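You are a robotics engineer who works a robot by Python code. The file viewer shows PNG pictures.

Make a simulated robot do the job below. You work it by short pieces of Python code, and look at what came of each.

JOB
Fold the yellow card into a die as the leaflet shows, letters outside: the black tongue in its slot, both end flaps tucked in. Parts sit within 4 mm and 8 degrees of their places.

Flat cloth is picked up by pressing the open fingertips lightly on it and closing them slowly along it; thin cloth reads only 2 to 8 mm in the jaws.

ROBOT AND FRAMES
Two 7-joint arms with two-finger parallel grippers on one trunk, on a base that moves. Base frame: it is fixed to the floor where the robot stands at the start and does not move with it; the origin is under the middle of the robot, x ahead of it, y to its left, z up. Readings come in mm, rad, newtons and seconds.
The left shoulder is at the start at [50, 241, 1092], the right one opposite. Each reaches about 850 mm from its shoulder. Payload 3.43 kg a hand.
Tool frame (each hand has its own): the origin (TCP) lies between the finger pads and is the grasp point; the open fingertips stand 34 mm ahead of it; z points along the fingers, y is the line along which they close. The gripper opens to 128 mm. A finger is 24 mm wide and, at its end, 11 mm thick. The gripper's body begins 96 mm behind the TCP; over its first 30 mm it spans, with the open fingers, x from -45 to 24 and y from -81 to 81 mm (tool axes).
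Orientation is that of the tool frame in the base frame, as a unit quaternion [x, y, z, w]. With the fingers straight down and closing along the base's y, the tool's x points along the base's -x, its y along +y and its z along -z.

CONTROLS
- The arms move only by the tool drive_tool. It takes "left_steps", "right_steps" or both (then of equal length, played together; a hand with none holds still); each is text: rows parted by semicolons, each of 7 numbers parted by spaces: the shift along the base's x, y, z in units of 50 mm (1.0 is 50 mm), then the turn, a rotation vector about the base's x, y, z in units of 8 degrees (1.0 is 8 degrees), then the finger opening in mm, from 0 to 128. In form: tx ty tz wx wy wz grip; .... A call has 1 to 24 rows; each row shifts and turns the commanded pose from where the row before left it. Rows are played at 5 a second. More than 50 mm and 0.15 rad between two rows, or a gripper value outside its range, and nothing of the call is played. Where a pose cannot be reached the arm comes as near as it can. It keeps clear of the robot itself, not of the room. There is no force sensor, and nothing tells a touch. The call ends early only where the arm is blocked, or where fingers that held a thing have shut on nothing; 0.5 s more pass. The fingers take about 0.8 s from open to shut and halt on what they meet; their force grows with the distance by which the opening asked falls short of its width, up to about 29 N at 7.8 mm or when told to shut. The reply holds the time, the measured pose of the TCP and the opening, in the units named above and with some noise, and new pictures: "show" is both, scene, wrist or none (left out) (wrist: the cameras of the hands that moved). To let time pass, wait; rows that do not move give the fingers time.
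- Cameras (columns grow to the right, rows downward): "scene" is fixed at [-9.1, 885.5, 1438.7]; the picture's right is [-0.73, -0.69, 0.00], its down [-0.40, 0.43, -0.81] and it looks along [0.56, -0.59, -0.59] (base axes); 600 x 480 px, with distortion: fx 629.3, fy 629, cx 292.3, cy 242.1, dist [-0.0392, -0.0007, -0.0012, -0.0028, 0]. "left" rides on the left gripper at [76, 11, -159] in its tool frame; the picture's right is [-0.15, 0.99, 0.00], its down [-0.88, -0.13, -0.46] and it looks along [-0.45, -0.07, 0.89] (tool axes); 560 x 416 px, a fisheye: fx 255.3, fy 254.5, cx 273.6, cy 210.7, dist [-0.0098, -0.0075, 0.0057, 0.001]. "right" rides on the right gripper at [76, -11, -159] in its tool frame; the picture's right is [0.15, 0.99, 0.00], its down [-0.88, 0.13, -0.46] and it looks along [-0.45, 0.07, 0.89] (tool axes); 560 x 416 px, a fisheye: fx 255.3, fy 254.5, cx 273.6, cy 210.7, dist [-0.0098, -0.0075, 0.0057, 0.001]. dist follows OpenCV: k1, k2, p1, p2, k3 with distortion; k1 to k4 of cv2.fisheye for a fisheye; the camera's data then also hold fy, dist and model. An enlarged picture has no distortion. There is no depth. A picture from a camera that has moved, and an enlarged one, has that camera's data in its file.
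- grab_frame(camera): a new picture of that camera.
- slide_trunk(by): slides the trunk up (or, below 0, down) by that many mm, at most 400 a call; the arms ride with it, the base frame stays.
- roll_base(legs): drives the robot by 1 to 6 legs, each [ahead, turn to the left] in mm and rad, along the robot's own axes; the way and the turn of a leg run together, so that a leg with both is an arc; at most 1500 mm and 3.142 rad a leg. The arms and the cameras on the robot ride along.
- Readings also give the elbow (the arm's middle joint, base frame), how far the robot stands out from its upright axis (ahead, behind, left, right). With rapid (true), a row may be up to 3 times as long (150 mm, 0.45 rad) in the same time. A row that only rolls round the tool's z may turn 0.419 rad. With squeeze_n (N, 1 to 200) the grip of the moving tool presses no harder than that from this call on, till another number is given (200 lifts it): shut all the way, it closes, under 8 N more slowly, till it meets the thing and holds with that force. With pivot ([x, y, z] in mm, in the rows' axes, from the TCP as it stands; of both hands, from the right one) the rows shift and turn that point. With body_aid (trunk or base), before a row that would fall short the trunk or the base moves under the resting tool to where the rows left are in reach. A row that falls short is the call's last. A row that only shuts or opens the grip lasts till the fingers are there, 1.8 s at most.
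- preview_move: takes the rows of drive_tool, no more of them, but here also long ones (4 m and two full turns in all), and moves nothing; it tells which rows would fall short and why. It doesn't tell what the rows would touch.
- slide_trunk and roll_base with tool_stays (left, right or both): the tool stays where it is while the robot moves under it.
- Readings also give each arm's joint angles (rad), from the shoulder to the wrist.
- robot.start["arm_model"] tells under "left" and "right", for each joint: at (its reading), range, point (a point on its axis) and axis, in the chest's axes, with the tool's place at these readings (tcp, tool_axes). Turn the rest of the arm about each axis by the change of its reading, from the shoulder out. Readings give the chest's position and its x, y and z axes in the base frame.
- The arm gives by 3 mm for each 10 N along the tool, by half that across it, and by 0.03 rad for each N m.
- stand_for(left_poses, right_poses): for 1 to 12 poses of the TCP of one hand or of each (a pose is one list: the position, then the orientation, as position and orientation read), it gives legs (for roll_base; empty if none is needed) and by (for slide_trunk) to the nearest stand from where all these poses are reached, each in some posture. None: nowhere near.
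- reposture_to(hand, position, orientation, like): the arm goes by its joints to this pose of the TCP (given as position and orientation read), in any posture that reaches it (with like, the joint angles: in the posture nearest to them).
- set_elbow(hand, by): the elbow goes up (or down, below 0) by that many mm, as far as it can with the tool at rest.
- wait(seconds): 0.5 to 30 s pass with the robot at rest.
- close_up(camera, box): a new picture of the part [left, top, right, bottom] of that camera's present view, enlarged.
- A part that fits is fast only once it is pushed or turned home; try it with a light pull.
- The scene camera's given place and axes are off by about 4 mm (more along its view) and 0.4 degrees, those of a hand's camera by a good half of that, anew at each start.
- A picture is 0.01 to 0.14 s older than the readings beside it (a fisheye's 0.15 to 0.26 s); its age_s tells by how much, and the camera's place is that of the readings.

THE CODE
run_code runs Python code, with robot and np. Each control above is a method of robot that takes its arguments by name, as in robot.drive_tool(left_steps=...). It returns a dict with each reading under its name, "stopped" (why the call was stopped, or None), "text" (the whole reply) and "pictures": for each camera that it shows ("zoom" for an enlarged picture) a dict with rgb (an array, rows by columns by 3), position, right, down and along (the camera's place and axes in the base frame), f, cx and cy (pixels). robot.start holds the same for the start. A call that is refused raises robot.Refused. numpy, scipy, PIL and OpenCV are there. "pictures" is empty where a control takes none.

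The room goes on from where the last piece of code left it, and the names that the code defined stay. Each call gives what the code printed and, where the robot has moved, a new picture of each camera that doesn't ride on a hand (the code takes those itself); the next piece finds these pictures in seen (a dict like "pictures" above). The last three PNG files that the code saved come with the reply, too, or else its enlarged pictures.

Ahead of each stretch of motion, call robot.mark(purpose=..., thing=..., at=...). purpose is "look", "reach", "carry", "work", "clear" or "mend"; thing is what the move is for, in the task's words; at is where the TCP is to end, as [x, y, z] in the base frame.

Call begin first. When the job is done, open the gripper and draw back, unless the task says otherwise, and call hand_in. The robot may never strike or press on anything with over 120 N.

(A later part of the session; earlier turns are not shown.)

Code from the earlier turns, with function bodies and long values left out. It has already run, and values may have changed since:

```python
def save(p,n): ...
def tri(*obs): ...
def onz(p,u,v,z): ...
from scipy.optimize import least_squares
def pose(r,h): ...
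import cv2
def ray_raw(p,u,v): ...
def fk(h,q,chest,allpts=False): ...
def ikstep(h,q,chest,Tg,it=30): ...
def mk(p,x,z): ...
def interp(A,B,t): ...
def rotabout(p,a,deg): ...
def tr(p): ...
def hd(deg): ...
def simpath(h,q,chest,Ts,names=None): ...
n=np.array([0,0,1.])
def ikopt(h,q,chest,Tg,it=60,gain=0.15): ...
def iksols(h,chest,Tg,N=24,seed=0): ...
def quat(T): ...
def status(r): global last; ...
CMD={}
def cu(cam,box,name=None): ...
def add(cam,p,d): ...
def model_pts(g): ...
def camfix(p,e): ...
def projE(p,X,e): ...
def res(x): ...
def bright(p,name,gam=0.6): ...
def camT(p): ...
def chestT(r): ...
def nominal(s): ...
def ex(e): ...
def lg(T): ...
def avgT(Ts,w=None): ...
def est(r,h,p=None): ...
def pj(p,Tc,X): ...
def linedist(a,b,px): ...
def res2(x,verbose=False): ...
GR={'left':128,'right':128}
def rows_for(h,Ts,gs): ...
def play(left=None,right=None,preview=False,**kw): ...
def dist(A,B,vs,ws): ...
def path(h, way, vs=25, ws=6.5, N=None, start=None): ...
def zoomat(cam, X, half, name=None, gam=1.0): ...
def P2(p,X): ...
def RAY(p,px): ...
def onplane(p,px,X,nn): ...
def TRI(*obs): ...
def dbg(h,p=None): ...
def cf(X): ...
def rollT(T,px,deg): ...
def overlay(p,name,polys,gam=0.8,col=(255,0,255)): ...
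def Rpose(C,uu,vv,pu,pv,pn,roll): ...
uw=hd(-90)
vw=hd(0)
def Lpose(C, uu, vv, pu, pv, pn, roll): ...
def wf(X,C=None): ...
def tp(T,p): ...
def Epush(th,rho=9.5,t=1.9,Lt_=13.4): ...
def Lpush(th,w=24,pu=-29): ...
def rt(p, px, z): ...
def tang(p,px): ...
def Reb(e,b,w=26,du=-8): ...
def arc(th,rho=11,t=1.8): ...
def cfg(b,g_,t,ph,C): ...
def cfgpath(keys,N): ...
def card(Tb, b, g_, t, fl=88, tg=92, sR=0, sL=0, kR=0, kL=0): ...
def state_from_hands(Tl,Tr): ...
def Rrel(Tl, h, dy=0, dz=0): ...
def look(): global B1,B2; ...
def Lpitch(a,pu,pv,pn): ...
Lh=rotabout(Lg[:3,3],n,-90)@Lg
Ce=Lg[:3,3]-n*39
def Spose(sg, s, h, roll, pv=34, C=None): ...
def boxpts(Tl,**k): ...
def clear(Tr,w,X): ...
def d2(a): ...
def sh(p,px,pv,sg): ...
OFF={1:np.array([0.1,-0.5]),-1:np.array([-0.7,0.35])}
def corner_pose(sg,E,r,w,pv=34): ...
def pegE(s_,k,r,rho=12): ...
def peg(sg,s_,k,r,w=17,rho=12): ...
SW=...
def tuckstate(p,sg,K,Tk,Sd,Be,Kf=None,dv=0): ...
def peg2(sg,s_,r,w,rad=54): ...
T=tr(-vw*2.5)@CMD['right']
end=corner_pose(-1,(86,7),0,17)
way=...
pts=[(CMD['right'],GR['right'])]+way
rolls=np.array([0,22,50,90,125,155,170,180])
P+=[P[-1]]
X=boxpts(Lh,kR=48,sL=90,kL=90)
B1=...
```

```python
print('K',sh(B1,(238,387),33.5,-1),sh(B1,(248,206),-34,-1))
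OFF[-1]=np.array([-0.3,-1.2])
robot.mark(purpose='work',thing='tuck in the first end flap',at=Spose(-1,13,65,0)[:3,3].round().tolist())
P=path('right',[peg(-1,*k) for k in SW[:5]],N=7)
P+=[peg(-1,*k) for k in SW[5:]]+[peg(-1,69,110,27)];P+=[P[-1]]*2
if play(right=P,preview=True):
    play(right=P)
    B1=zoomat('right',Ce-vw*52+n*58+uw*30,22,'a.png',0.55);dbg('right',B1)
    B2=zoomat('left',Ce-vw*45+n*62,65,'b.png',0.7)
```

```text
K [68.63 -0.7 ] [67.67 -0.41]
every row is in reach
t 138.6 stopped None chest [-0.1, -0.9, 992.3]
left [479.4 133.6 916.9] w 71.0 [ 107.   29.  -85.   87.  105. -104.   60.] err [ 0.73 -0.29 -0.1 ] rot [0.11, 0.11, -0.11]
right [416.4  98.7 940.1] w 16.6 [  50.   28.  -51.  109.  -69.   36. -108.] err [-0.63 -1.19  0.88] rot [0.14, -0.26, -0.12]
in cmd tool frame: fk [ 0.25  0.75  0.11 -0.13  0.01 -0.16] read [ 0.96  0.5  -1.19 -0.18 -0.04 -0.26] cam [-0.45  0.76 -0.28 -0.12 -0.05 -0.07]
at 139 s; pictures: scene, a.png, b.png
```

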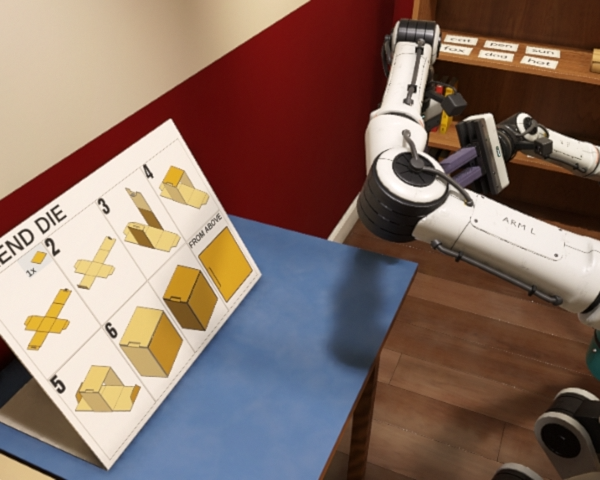

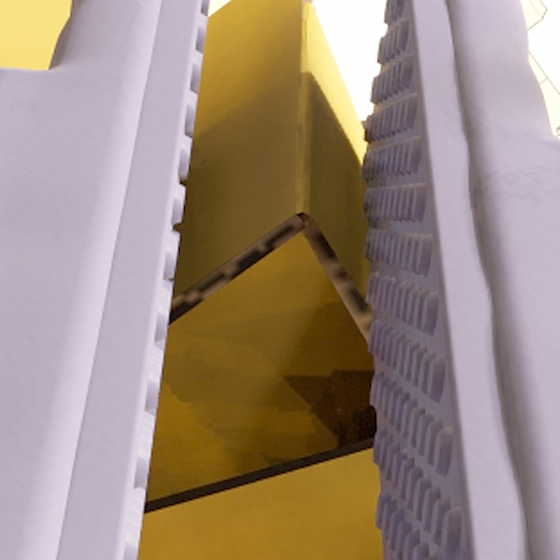

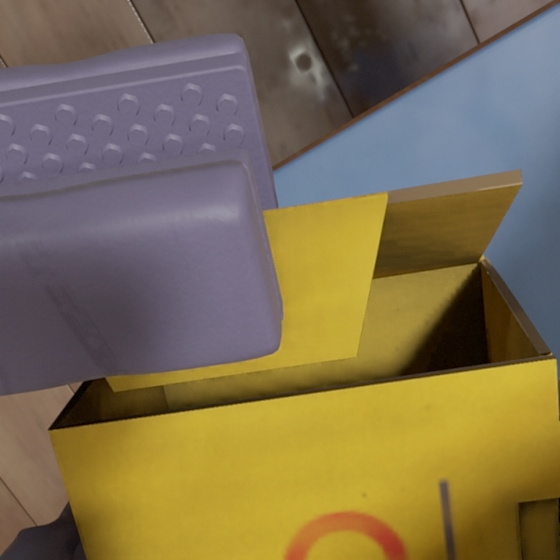

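```python
tuckstate(B1,-1,(302,220),(369,330),(170,314),[(146,506),(373,443)])
for zz in (-28,-26,-24,-22): print(zz,rt(B2,(357,356),zz),rt(B2,(113,391),zz))
```

```text
K [22.92 61.95] |K| 66.05489722645241 sigma 70.14514836908326 69.70051190028465 tuck dir 175.8822128327927 kappa 105.73706446370944 rho 15.688447492444507 B edge [array([ 0.73, 39.42]), array([ 0.58, 61.08])] Kfar 
peg1 [array([12.  , 64.11]), array([19.68, 48.95])]
-28 [ 38.47   9.08 -28.  ] [ 38.55 -25.23 -28.  ]
-26 [ 37.9    9.02 -26.  ] [ 37.98 -25.82 -26.  ]
-24 [ 37.32   8.97 -24.  ] [ 37.41 -26.4  -24.  ]
-22 [ 36.75   8.92 -22.  ] [ 36.83 -26.98 -22.  ]
at 139 s; pictures: none, as the robot has not moved
```

```python
OFF[-1]=np.array([0.0,-2.0])
P=[peg(-1,70.5,110,28),peg(-1,73,110,30),peg(-1,76.5,108,30),peg2(-1,77,24,21),peg2(-1,78,18,24),peg2(-1,80,11,27),peg2(-1,82,5,27)]
play(right=P)
B1=zoomat('right',Ce-vw*45+n*60+uw*15,40,'a.png',0.6);dbg('right',B1)
B2=zoomat('left',Ce+n*70-vw*25,70,'b.png',0.7)
```

```text
t 140.5 stopped None chest [-0.1, -0.9, 992.3]
left [479.6 133.8 917.4] w 71.0 [ 107.   29.  -85.   87.  105. -104.   60.] err [ 0.93 -0.09  0.4 ] rot [0.11, 0.11, -0.11]
right [422.8  98.9 944.6] w 27.2 [  50.   27.  -49.  108.  -70.   39. -129.] err [-1.73 -0.99  0.75] rot [0.08, -0.3, -0.0]
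in cmd tool frame: fk [ 1.37  0.48 -1.41 -0.01 -0.   -0.3 ] read [ 1.79  0.6  -0.99 -0.08  0.   -0.3 ] cam [ 1.99  0.86 -1.52 -0.07  0.06 -0.26]
at 140 s; pictures: scene, a.png, b.png
```

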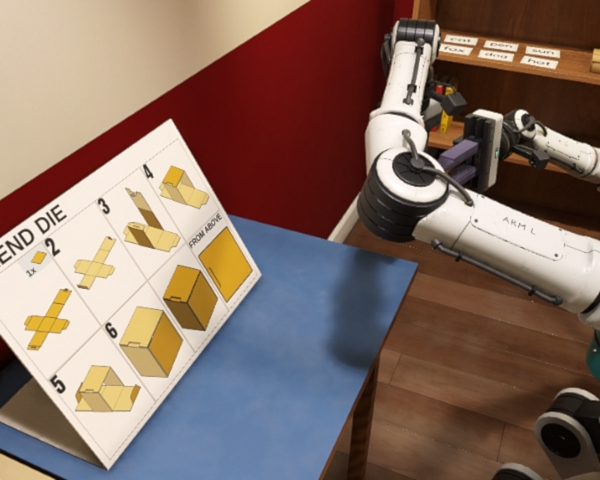

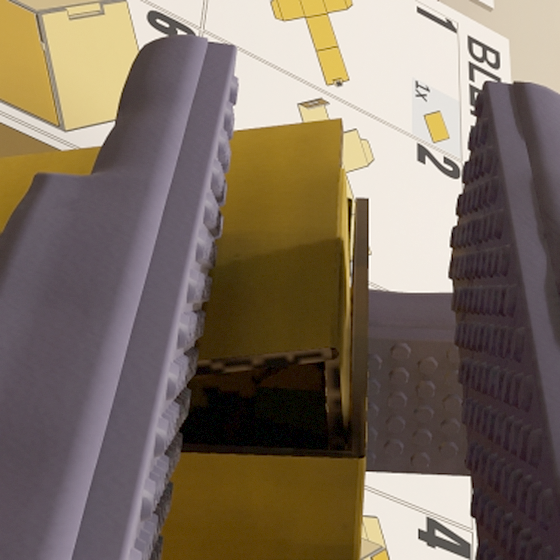

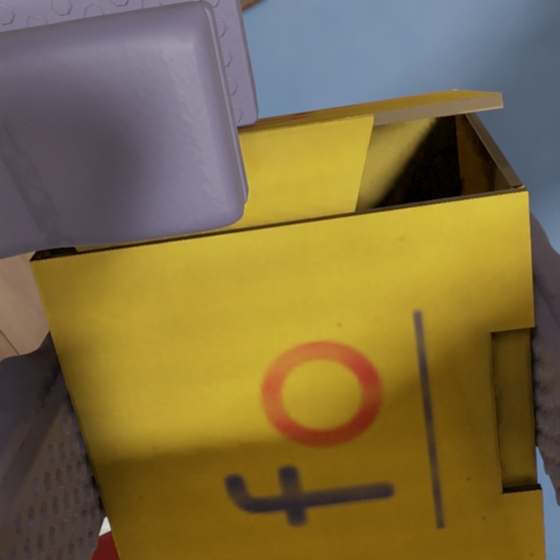

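```python
P=[peg2(-1,85,2,27),peg2(-1,88,0,27),peg2(-1,91,0,27),peg2(-1,93,0,27),peg2(-1,93.5,0,27),peg2(-1,93.5,0,27)]
play(right=P)
B1=zoomat('right',Ce-vw*40+n*60+uw*15,40,'a.png',0.6);dbg('right',B1);dbg('left')
B2=zoomat('left',Ce+n*70-vw*20,70,'b.png',0.7)
```

```text
t 141.7 stopped None chest [-0.1, -0.9, 992.3]
left [479.7 133.6 917.3] w 71.0 [ 107.   29.  -85.   87.  105. -104.   60.] err [ 1.03 -0.29  0.3 ] rot [-0.0, 0.23, 0.11]
right [432.8  99.6 943.6] w 27.1 [  49.   25.  -47.  106.  -69.   41. -135.] err [-1.32 -0.29  0.15] rot [-0.0, 0.08, 0.24]
in cmd tool frame: fk [ 2.31  0.03 -0.36  0.04  0.25  0.13] read [ 1.32  0.15 -0.29 -0.    0.24  0.08] cam [ 2.52  0.46 -0.92 -0.13  0.3   0.18]
in cmd tool frame: fk [-1.56  0.64  0.03  0.03  0.04 -0.09] read [-1.03 -0.29 -0.3  -0.    0.23 -0.11] cam
at 142 s; pictures: scene, a.png, b.png
```

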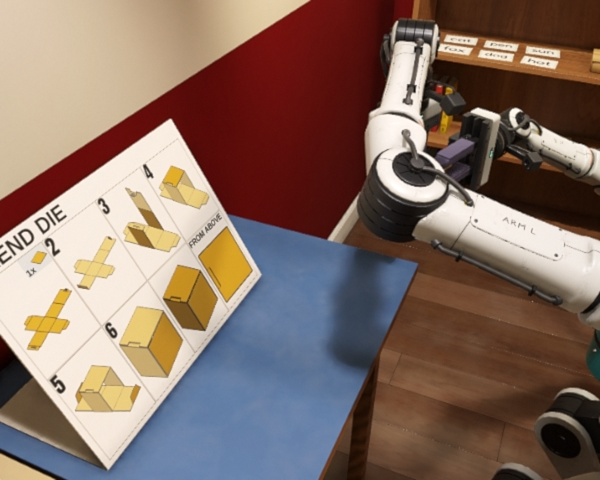

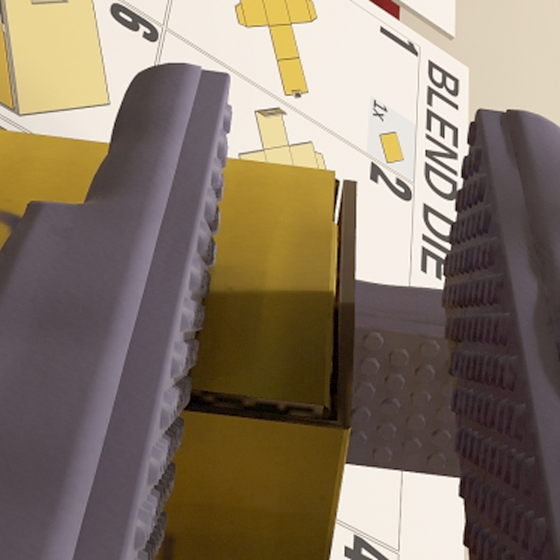

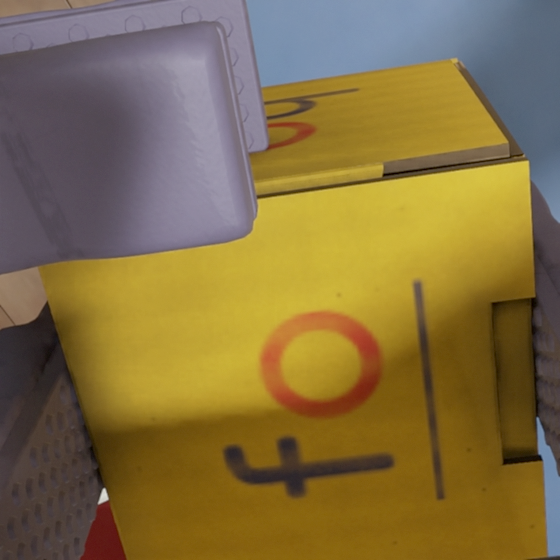

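```python
T=tr(vw*1.6)@CMD['right']
play(right=[(T,27)]*2)
Tend=tr(-vw*45+uw*130+n*20)@T
robot.mark(purpose='clear',thing='first end flap',at=Tend[:3,3].round().tolist())
P=path('right',[(tr(-vw*12)@T,27),(tr(-vw*22+uw*30+n*3)@T,50),(Tend,128)],vs=22)
if play(right=P,preview=True):
    play(right=P,squeeze_n=200)
    B1=zoomat('right',Ce+n*35,55,'a.png',0.6)
    B2=zoomat('left',Ce+n*70-vw*15,75,'b.png',0.7)
```

```text
t 142.3 stopped None chest [-0.1, -0.9, 992.3]
left [480.  134.  917.3] w 71.1 [ 107.   29.  -85.   87.  105. -104.   60.] err [1.33 0.11 0.3 ] rot [-0.0, 0.23, 0.11]
right [434.5 100.  943.7] w 27.1 [  50.   25.  -47.  105.  -69.   41. -136.] err [-1.22  0.11  0.25] rot [0.16, 0.24, 0.24]
every row is in reach
t 144.5 stopped None chest [-0.1, -0.8, 992.3]
left [478.5 133.5 918.1] w 71.0 [ 107.   29.  -85.   87.  105. -104.   60.] err [-0.17 -0.39  1.1 ] rot [-0.0, 0.11, -0.11]
right [389.6 -30.2 963.6] w 127.9 [  37.   45.  -30.  120.  -55.   49. -139.] err [-1.12 -0.09  0.15] rot [-0.16, 0.08, -0.08]
at 144 s; pictures: scene, a.png, b.png
```

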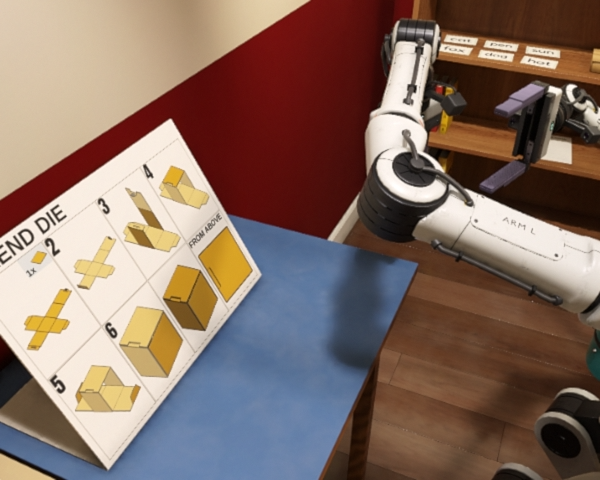

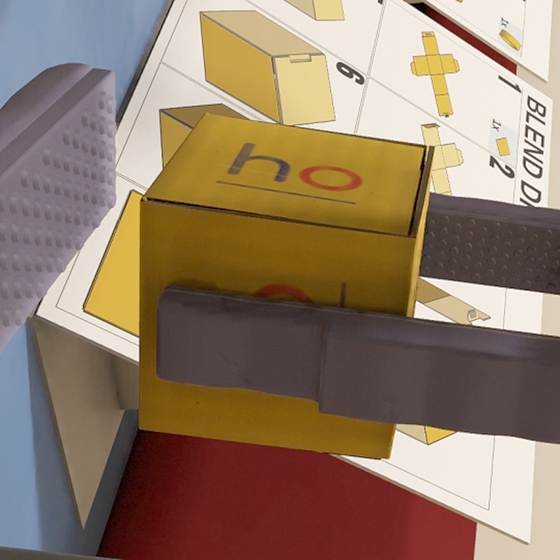

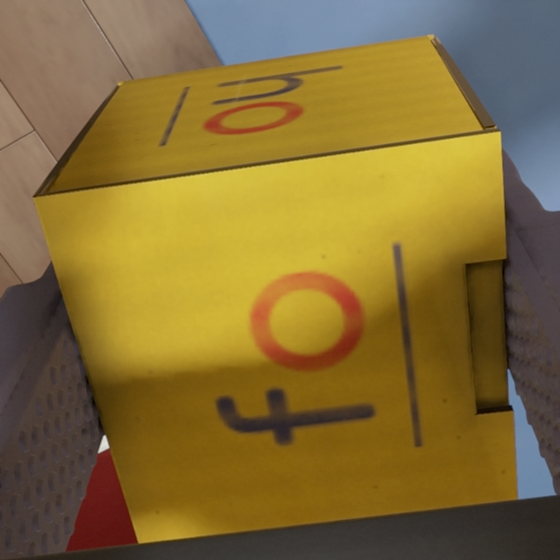

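```python
B1=zoomat('right',Ce+n*60-vw*35,20,'a.png',0.6)
B2=zoomat('left',Ce+n*66-vw*35-uw*30,18,'b.png',0.7)
```

```text
at 144 s; pictures: a.png, b.png
```

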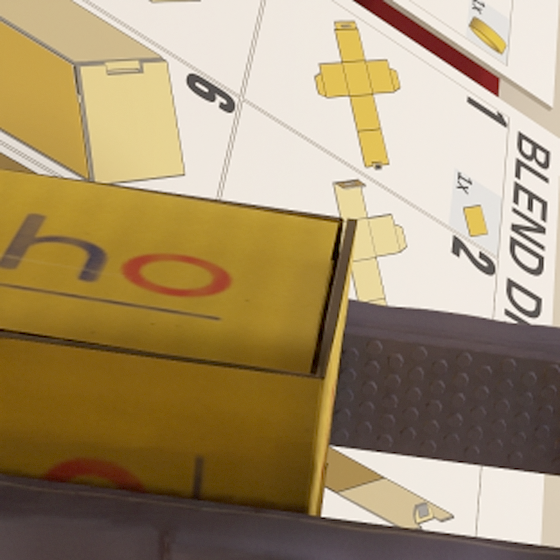

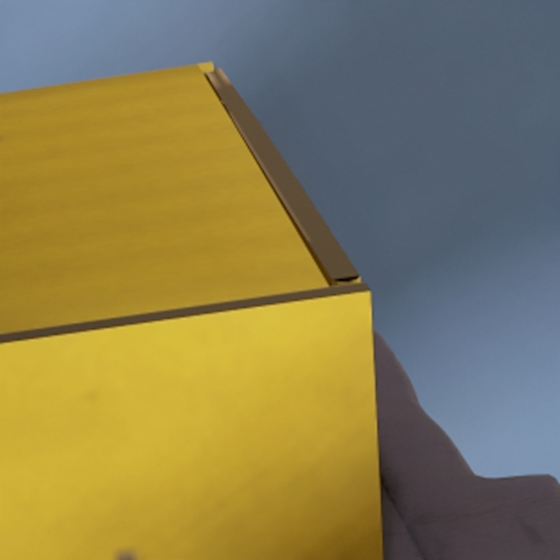

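```python
Ld=Lh.copy();Ld[:3,3]=[568,220,803.0]
robot.mark(purpose='carry',thing='die',at=[568,220,801])
P=path('left',[(tr([-12,-12,42])@Ld,0),(tr([0,0,14])@Ld,0)],vs=22)+[(tr([0,0,d])@Ld,0) for d in (7,3,0,0)]
if play(left=P,preview=True):
    play(left=P)
    Cf=Ld[:3,3]-n*40
    B1=zoomat('right',Cf+n*20,30,'a.png',0.6)
    B2=zoomat('left',Cf+n*40-vw*30,65,'b.png',0.7);dbg('left',B2)
    B3=zoomat('scene',Cf+n*35,40,'c.png',0.8)
```

```text
every row is in reach
t 147.2 stopped None chest [0.5, -0.7, 992.9]
left [567.2 220.9 805.1] w 71.0 [ 96.  32. -91.  71.  94. -94.  38.] err [-0.8  0.9  2.1] rot [-0.0, 0.11, -0.11]
right [389.9 -30.1 963.2] w 127.9 [  37.   45.  -30.  120.  -55.   49. -139.] err [-0.82  0.01 -0.25] rot [-0.16, 0.08, -0.08]
in cmd tool frame: fk [ 0.38 -0.66 -2.12  0.01  0.03  0.16] read [ 0.8   0.9  -2.1  -0.    0.11  0.11] cam [ 0.69  1.23 -0.94 -0.13  0.1   0.1 ]
at 147 s; pictures: scene, a.png, b.png, c.png
```

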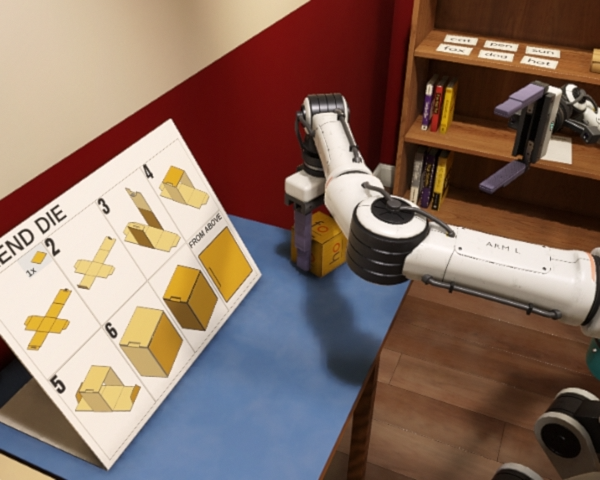

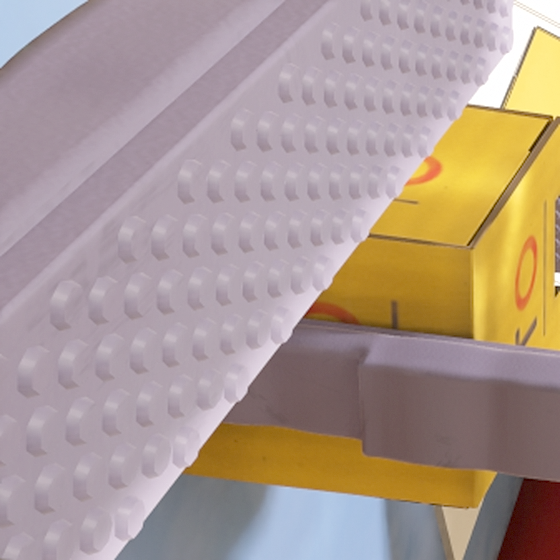

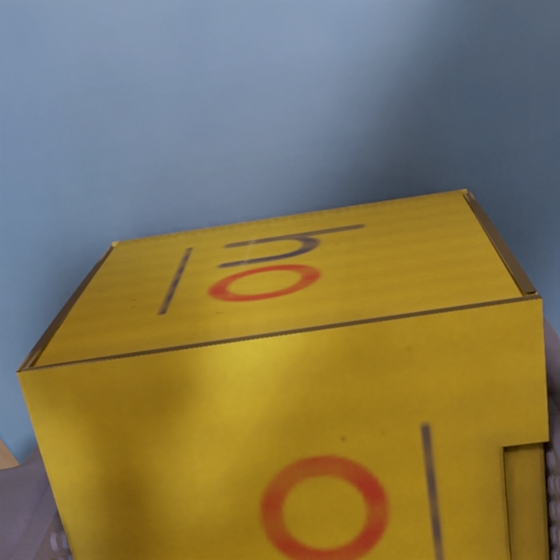

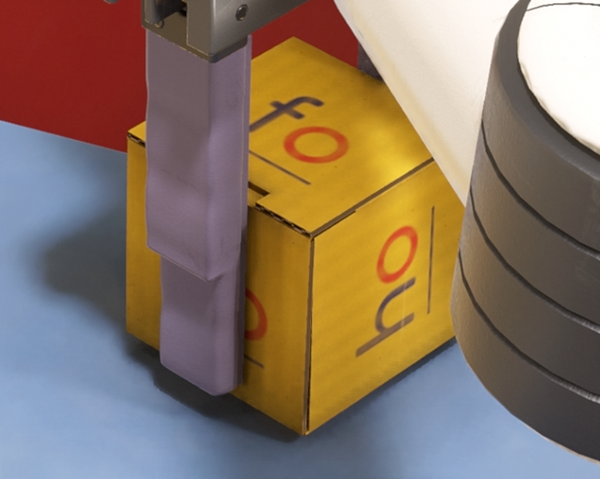

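```python
T=tr(-n*3.2)@Ld
play(left=[(tr(-n*2)@Ld,0),(T,0),(T,0)])
robot.mark(purpose='clear',thing='die',at=[500,235,930])
play(left=[(T,82),(T,100),(T,104)])
B2=zoomat('left',Cf+n*60-vw*15,75,'b.png',0.7);dbg('left',B2)
B3=zoomat('scene',Cf+n*35,40,'c.png',0.8)
```

```text
t 147.9 stopped None chest [0.5, -0.7, 993.0]
left [568.9 219.3 801.2] w 71.0 [ 95.  32. -91.  71.  94. -93.  38.] err [ 0.9 -0.7  1.4] rot [0.0, 0.0, -0.11]
right [389.8 -30.1 963.3] w 127.9 [  37.   45.  -30.  120.  -55.   49. -139.] err [-0.92  0.01 -0.15] rot [-0.16, 0.08, -0.08]
t 149.3 stopped None chest [0.6, -0.7, 992.9]
left [568.8 219.3 801. ] w 104.1 [ 95.  32. -91.  71.  94. -93.  38.] err [ 0.8 -0.7  1.2] rot [0.0, 0.0, -0.11]
right [390.  -30.1 963.2] w 127.9 [  37.   45.  -30.  120.  -55.   49. -139.] err [-0.72  0.01 -0.25] rot [-0.16, 0.08, -0.08]
in cmd tool frame: fk [-0.19  0.   -1.68  0.04 -0.06  0.08] read [-0.8  -0.7  -1.2   0.    0.    0.11] cam [ 0.67 -0.01 -0.68  0.06  0.1   0.02]
at 149 s; pictures: scene, b.png, c.png
```

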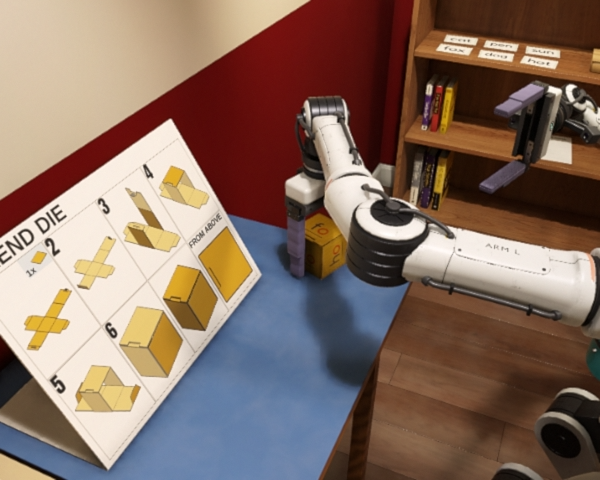

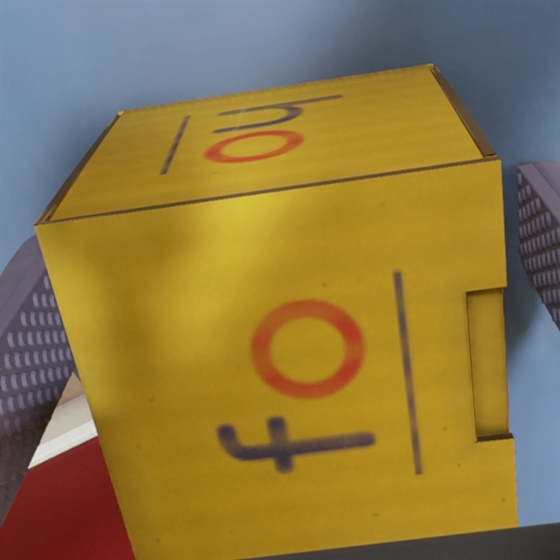

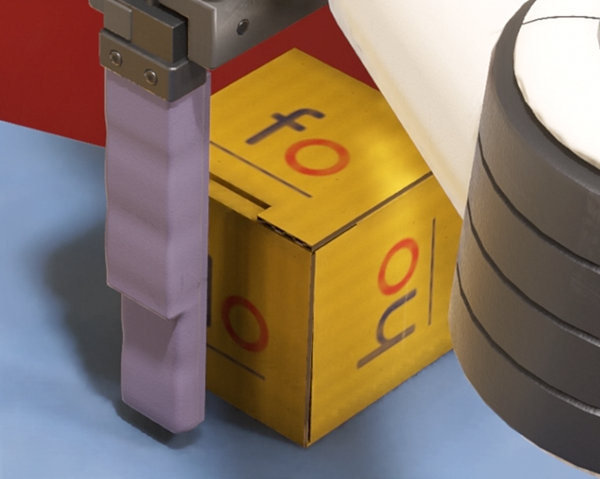

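```python
Te=T.copy();Te[:3,3]=[410,235,895]
robot.mark(purpose='clear',thing='die',at=[410,235,895])
P=path('left',[(tr([-62,0,42])@T,108),(Te,128)],vs=28)
if play(left=P,preview=True):
    play(left=P,squeeze_n=200)
    Cf=np.array([568,220,761.])
    E0=zoomat('scene',Cf+n*35,40)
    r=robot.wait(seconds=10);status(r)
    B3=zoomat('scene',Cf+n*35,40,'c.png',0.8)
    B2=zoomat('left',Cf+n*35,60,'b.png',0.7)
    B1=zoomat('right',Cf+n*45,35,'a.png',0.7)
    print(np.abs(E0['rgb'].astype(float)-B3['rgb']).mean(),np.percentile(np.abs(cv2.blur(E0['rgb'],(5,5)).astype(float)-cv2.blur(B3['rgb'],(5,5))),99.9))
```

```text
every row is in reach
t 151.4 stopped None chest [0.4, -0.4, 991.0]
left [410.1 234.7 895.5] w 128.2 [ 106.   52.  -84.  109.  106. -104.   59.] err [ 0.1 -0.3  0.5] rot [-0.11, -0.23, -0.11]
right [390.  -30.1 963.2] w 127.9 [  37.   45.  -30.  120.  -54.   49. -139.] err [-0.72  0.01 -0.25] rot [-0.16, 0.08, -0.08]
t 161.4 stopped None chest [0.4, -0.4, 991.0]
left [410.4 234.4 895.1] w 128.2 [ 106.   52.  -84.  109.  106. -104.   59.] err [ 0.4 -0.6  0.1] rot [-0.11, -0.0, -0.23]
right [390.  -30.1 963.2] w 127.9 [  37.   45.  -30.  120.  -55.   49. -139.] err [-0.72  0.01 -0.25] rot [-0.16, 0.08, -0.08]
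1.9280816515889585 63.0
at 161 s; pictures: scene, c.png, b.png, a.png
```

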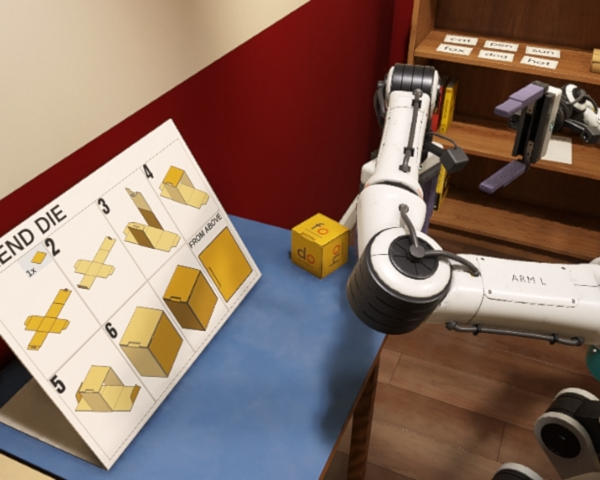

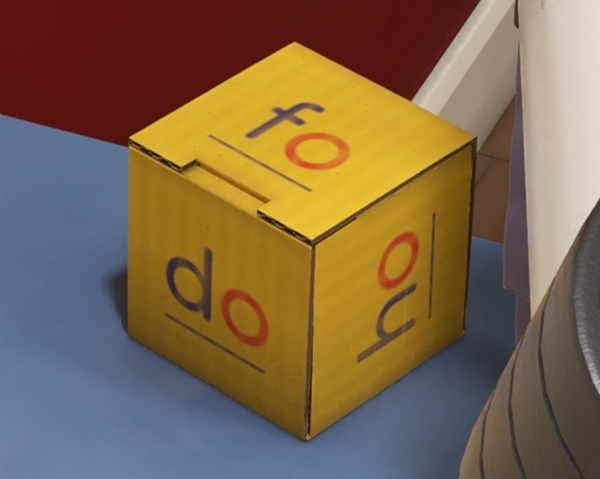

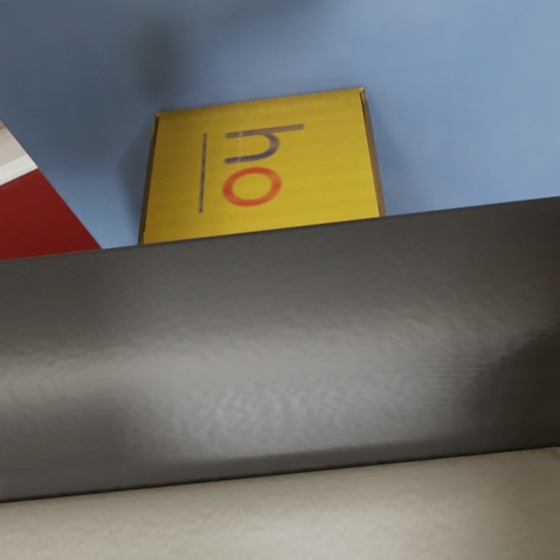

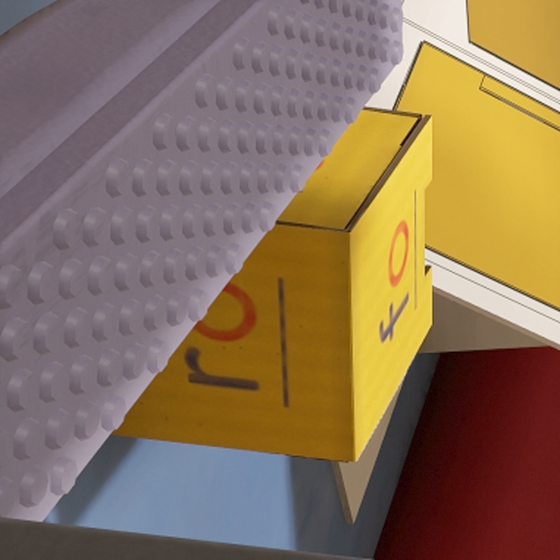

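```python
D=np.abs(cv2.blur(E0['rgb'],(5,5)).astype(float)-cv2.blur(B3['rgb'],(5,5))).max(2);print('creep',D[30:450,115:440].max())
obs={(1,1,1):(129,139),(1,-1,1):(295,42),(-1,-1,1):(476,138),(-1,1,1):(313,240),(1,1,-1):(127,334),(-1,1,-1):(306,441),(-1,-1,-1):(465,333)}
def rs(p): 
    Tm=tr(p[:3])@rotabout([0,0,0],n,p[3]);return np.concatenate([P2(B3,tp(Tm,np.array(k)*[35,35.6,35.7]))[0]-px for k,px in obs.items()])
s=least_squares(rs,[568,220,796,0]);print(s.x,'residual mm',np.abs(s.fun).max()/(B3['f']/1090))
zoomat('right',Cf+n*60+vw*35+uw*35,14,'a.png',0.7);
```

```text
creep 6.0
[570.9  216.47 793.01   0.13] residual mm 0.8156080355939166
at 161 s; pictures: a.png
```

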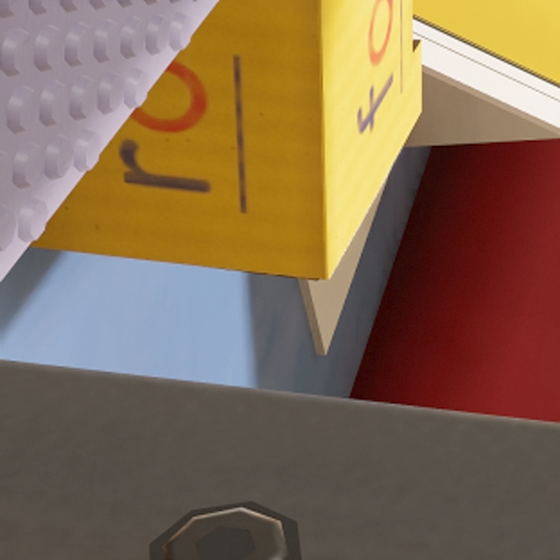

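Request:
hand_in()

```text
Handed in.
```

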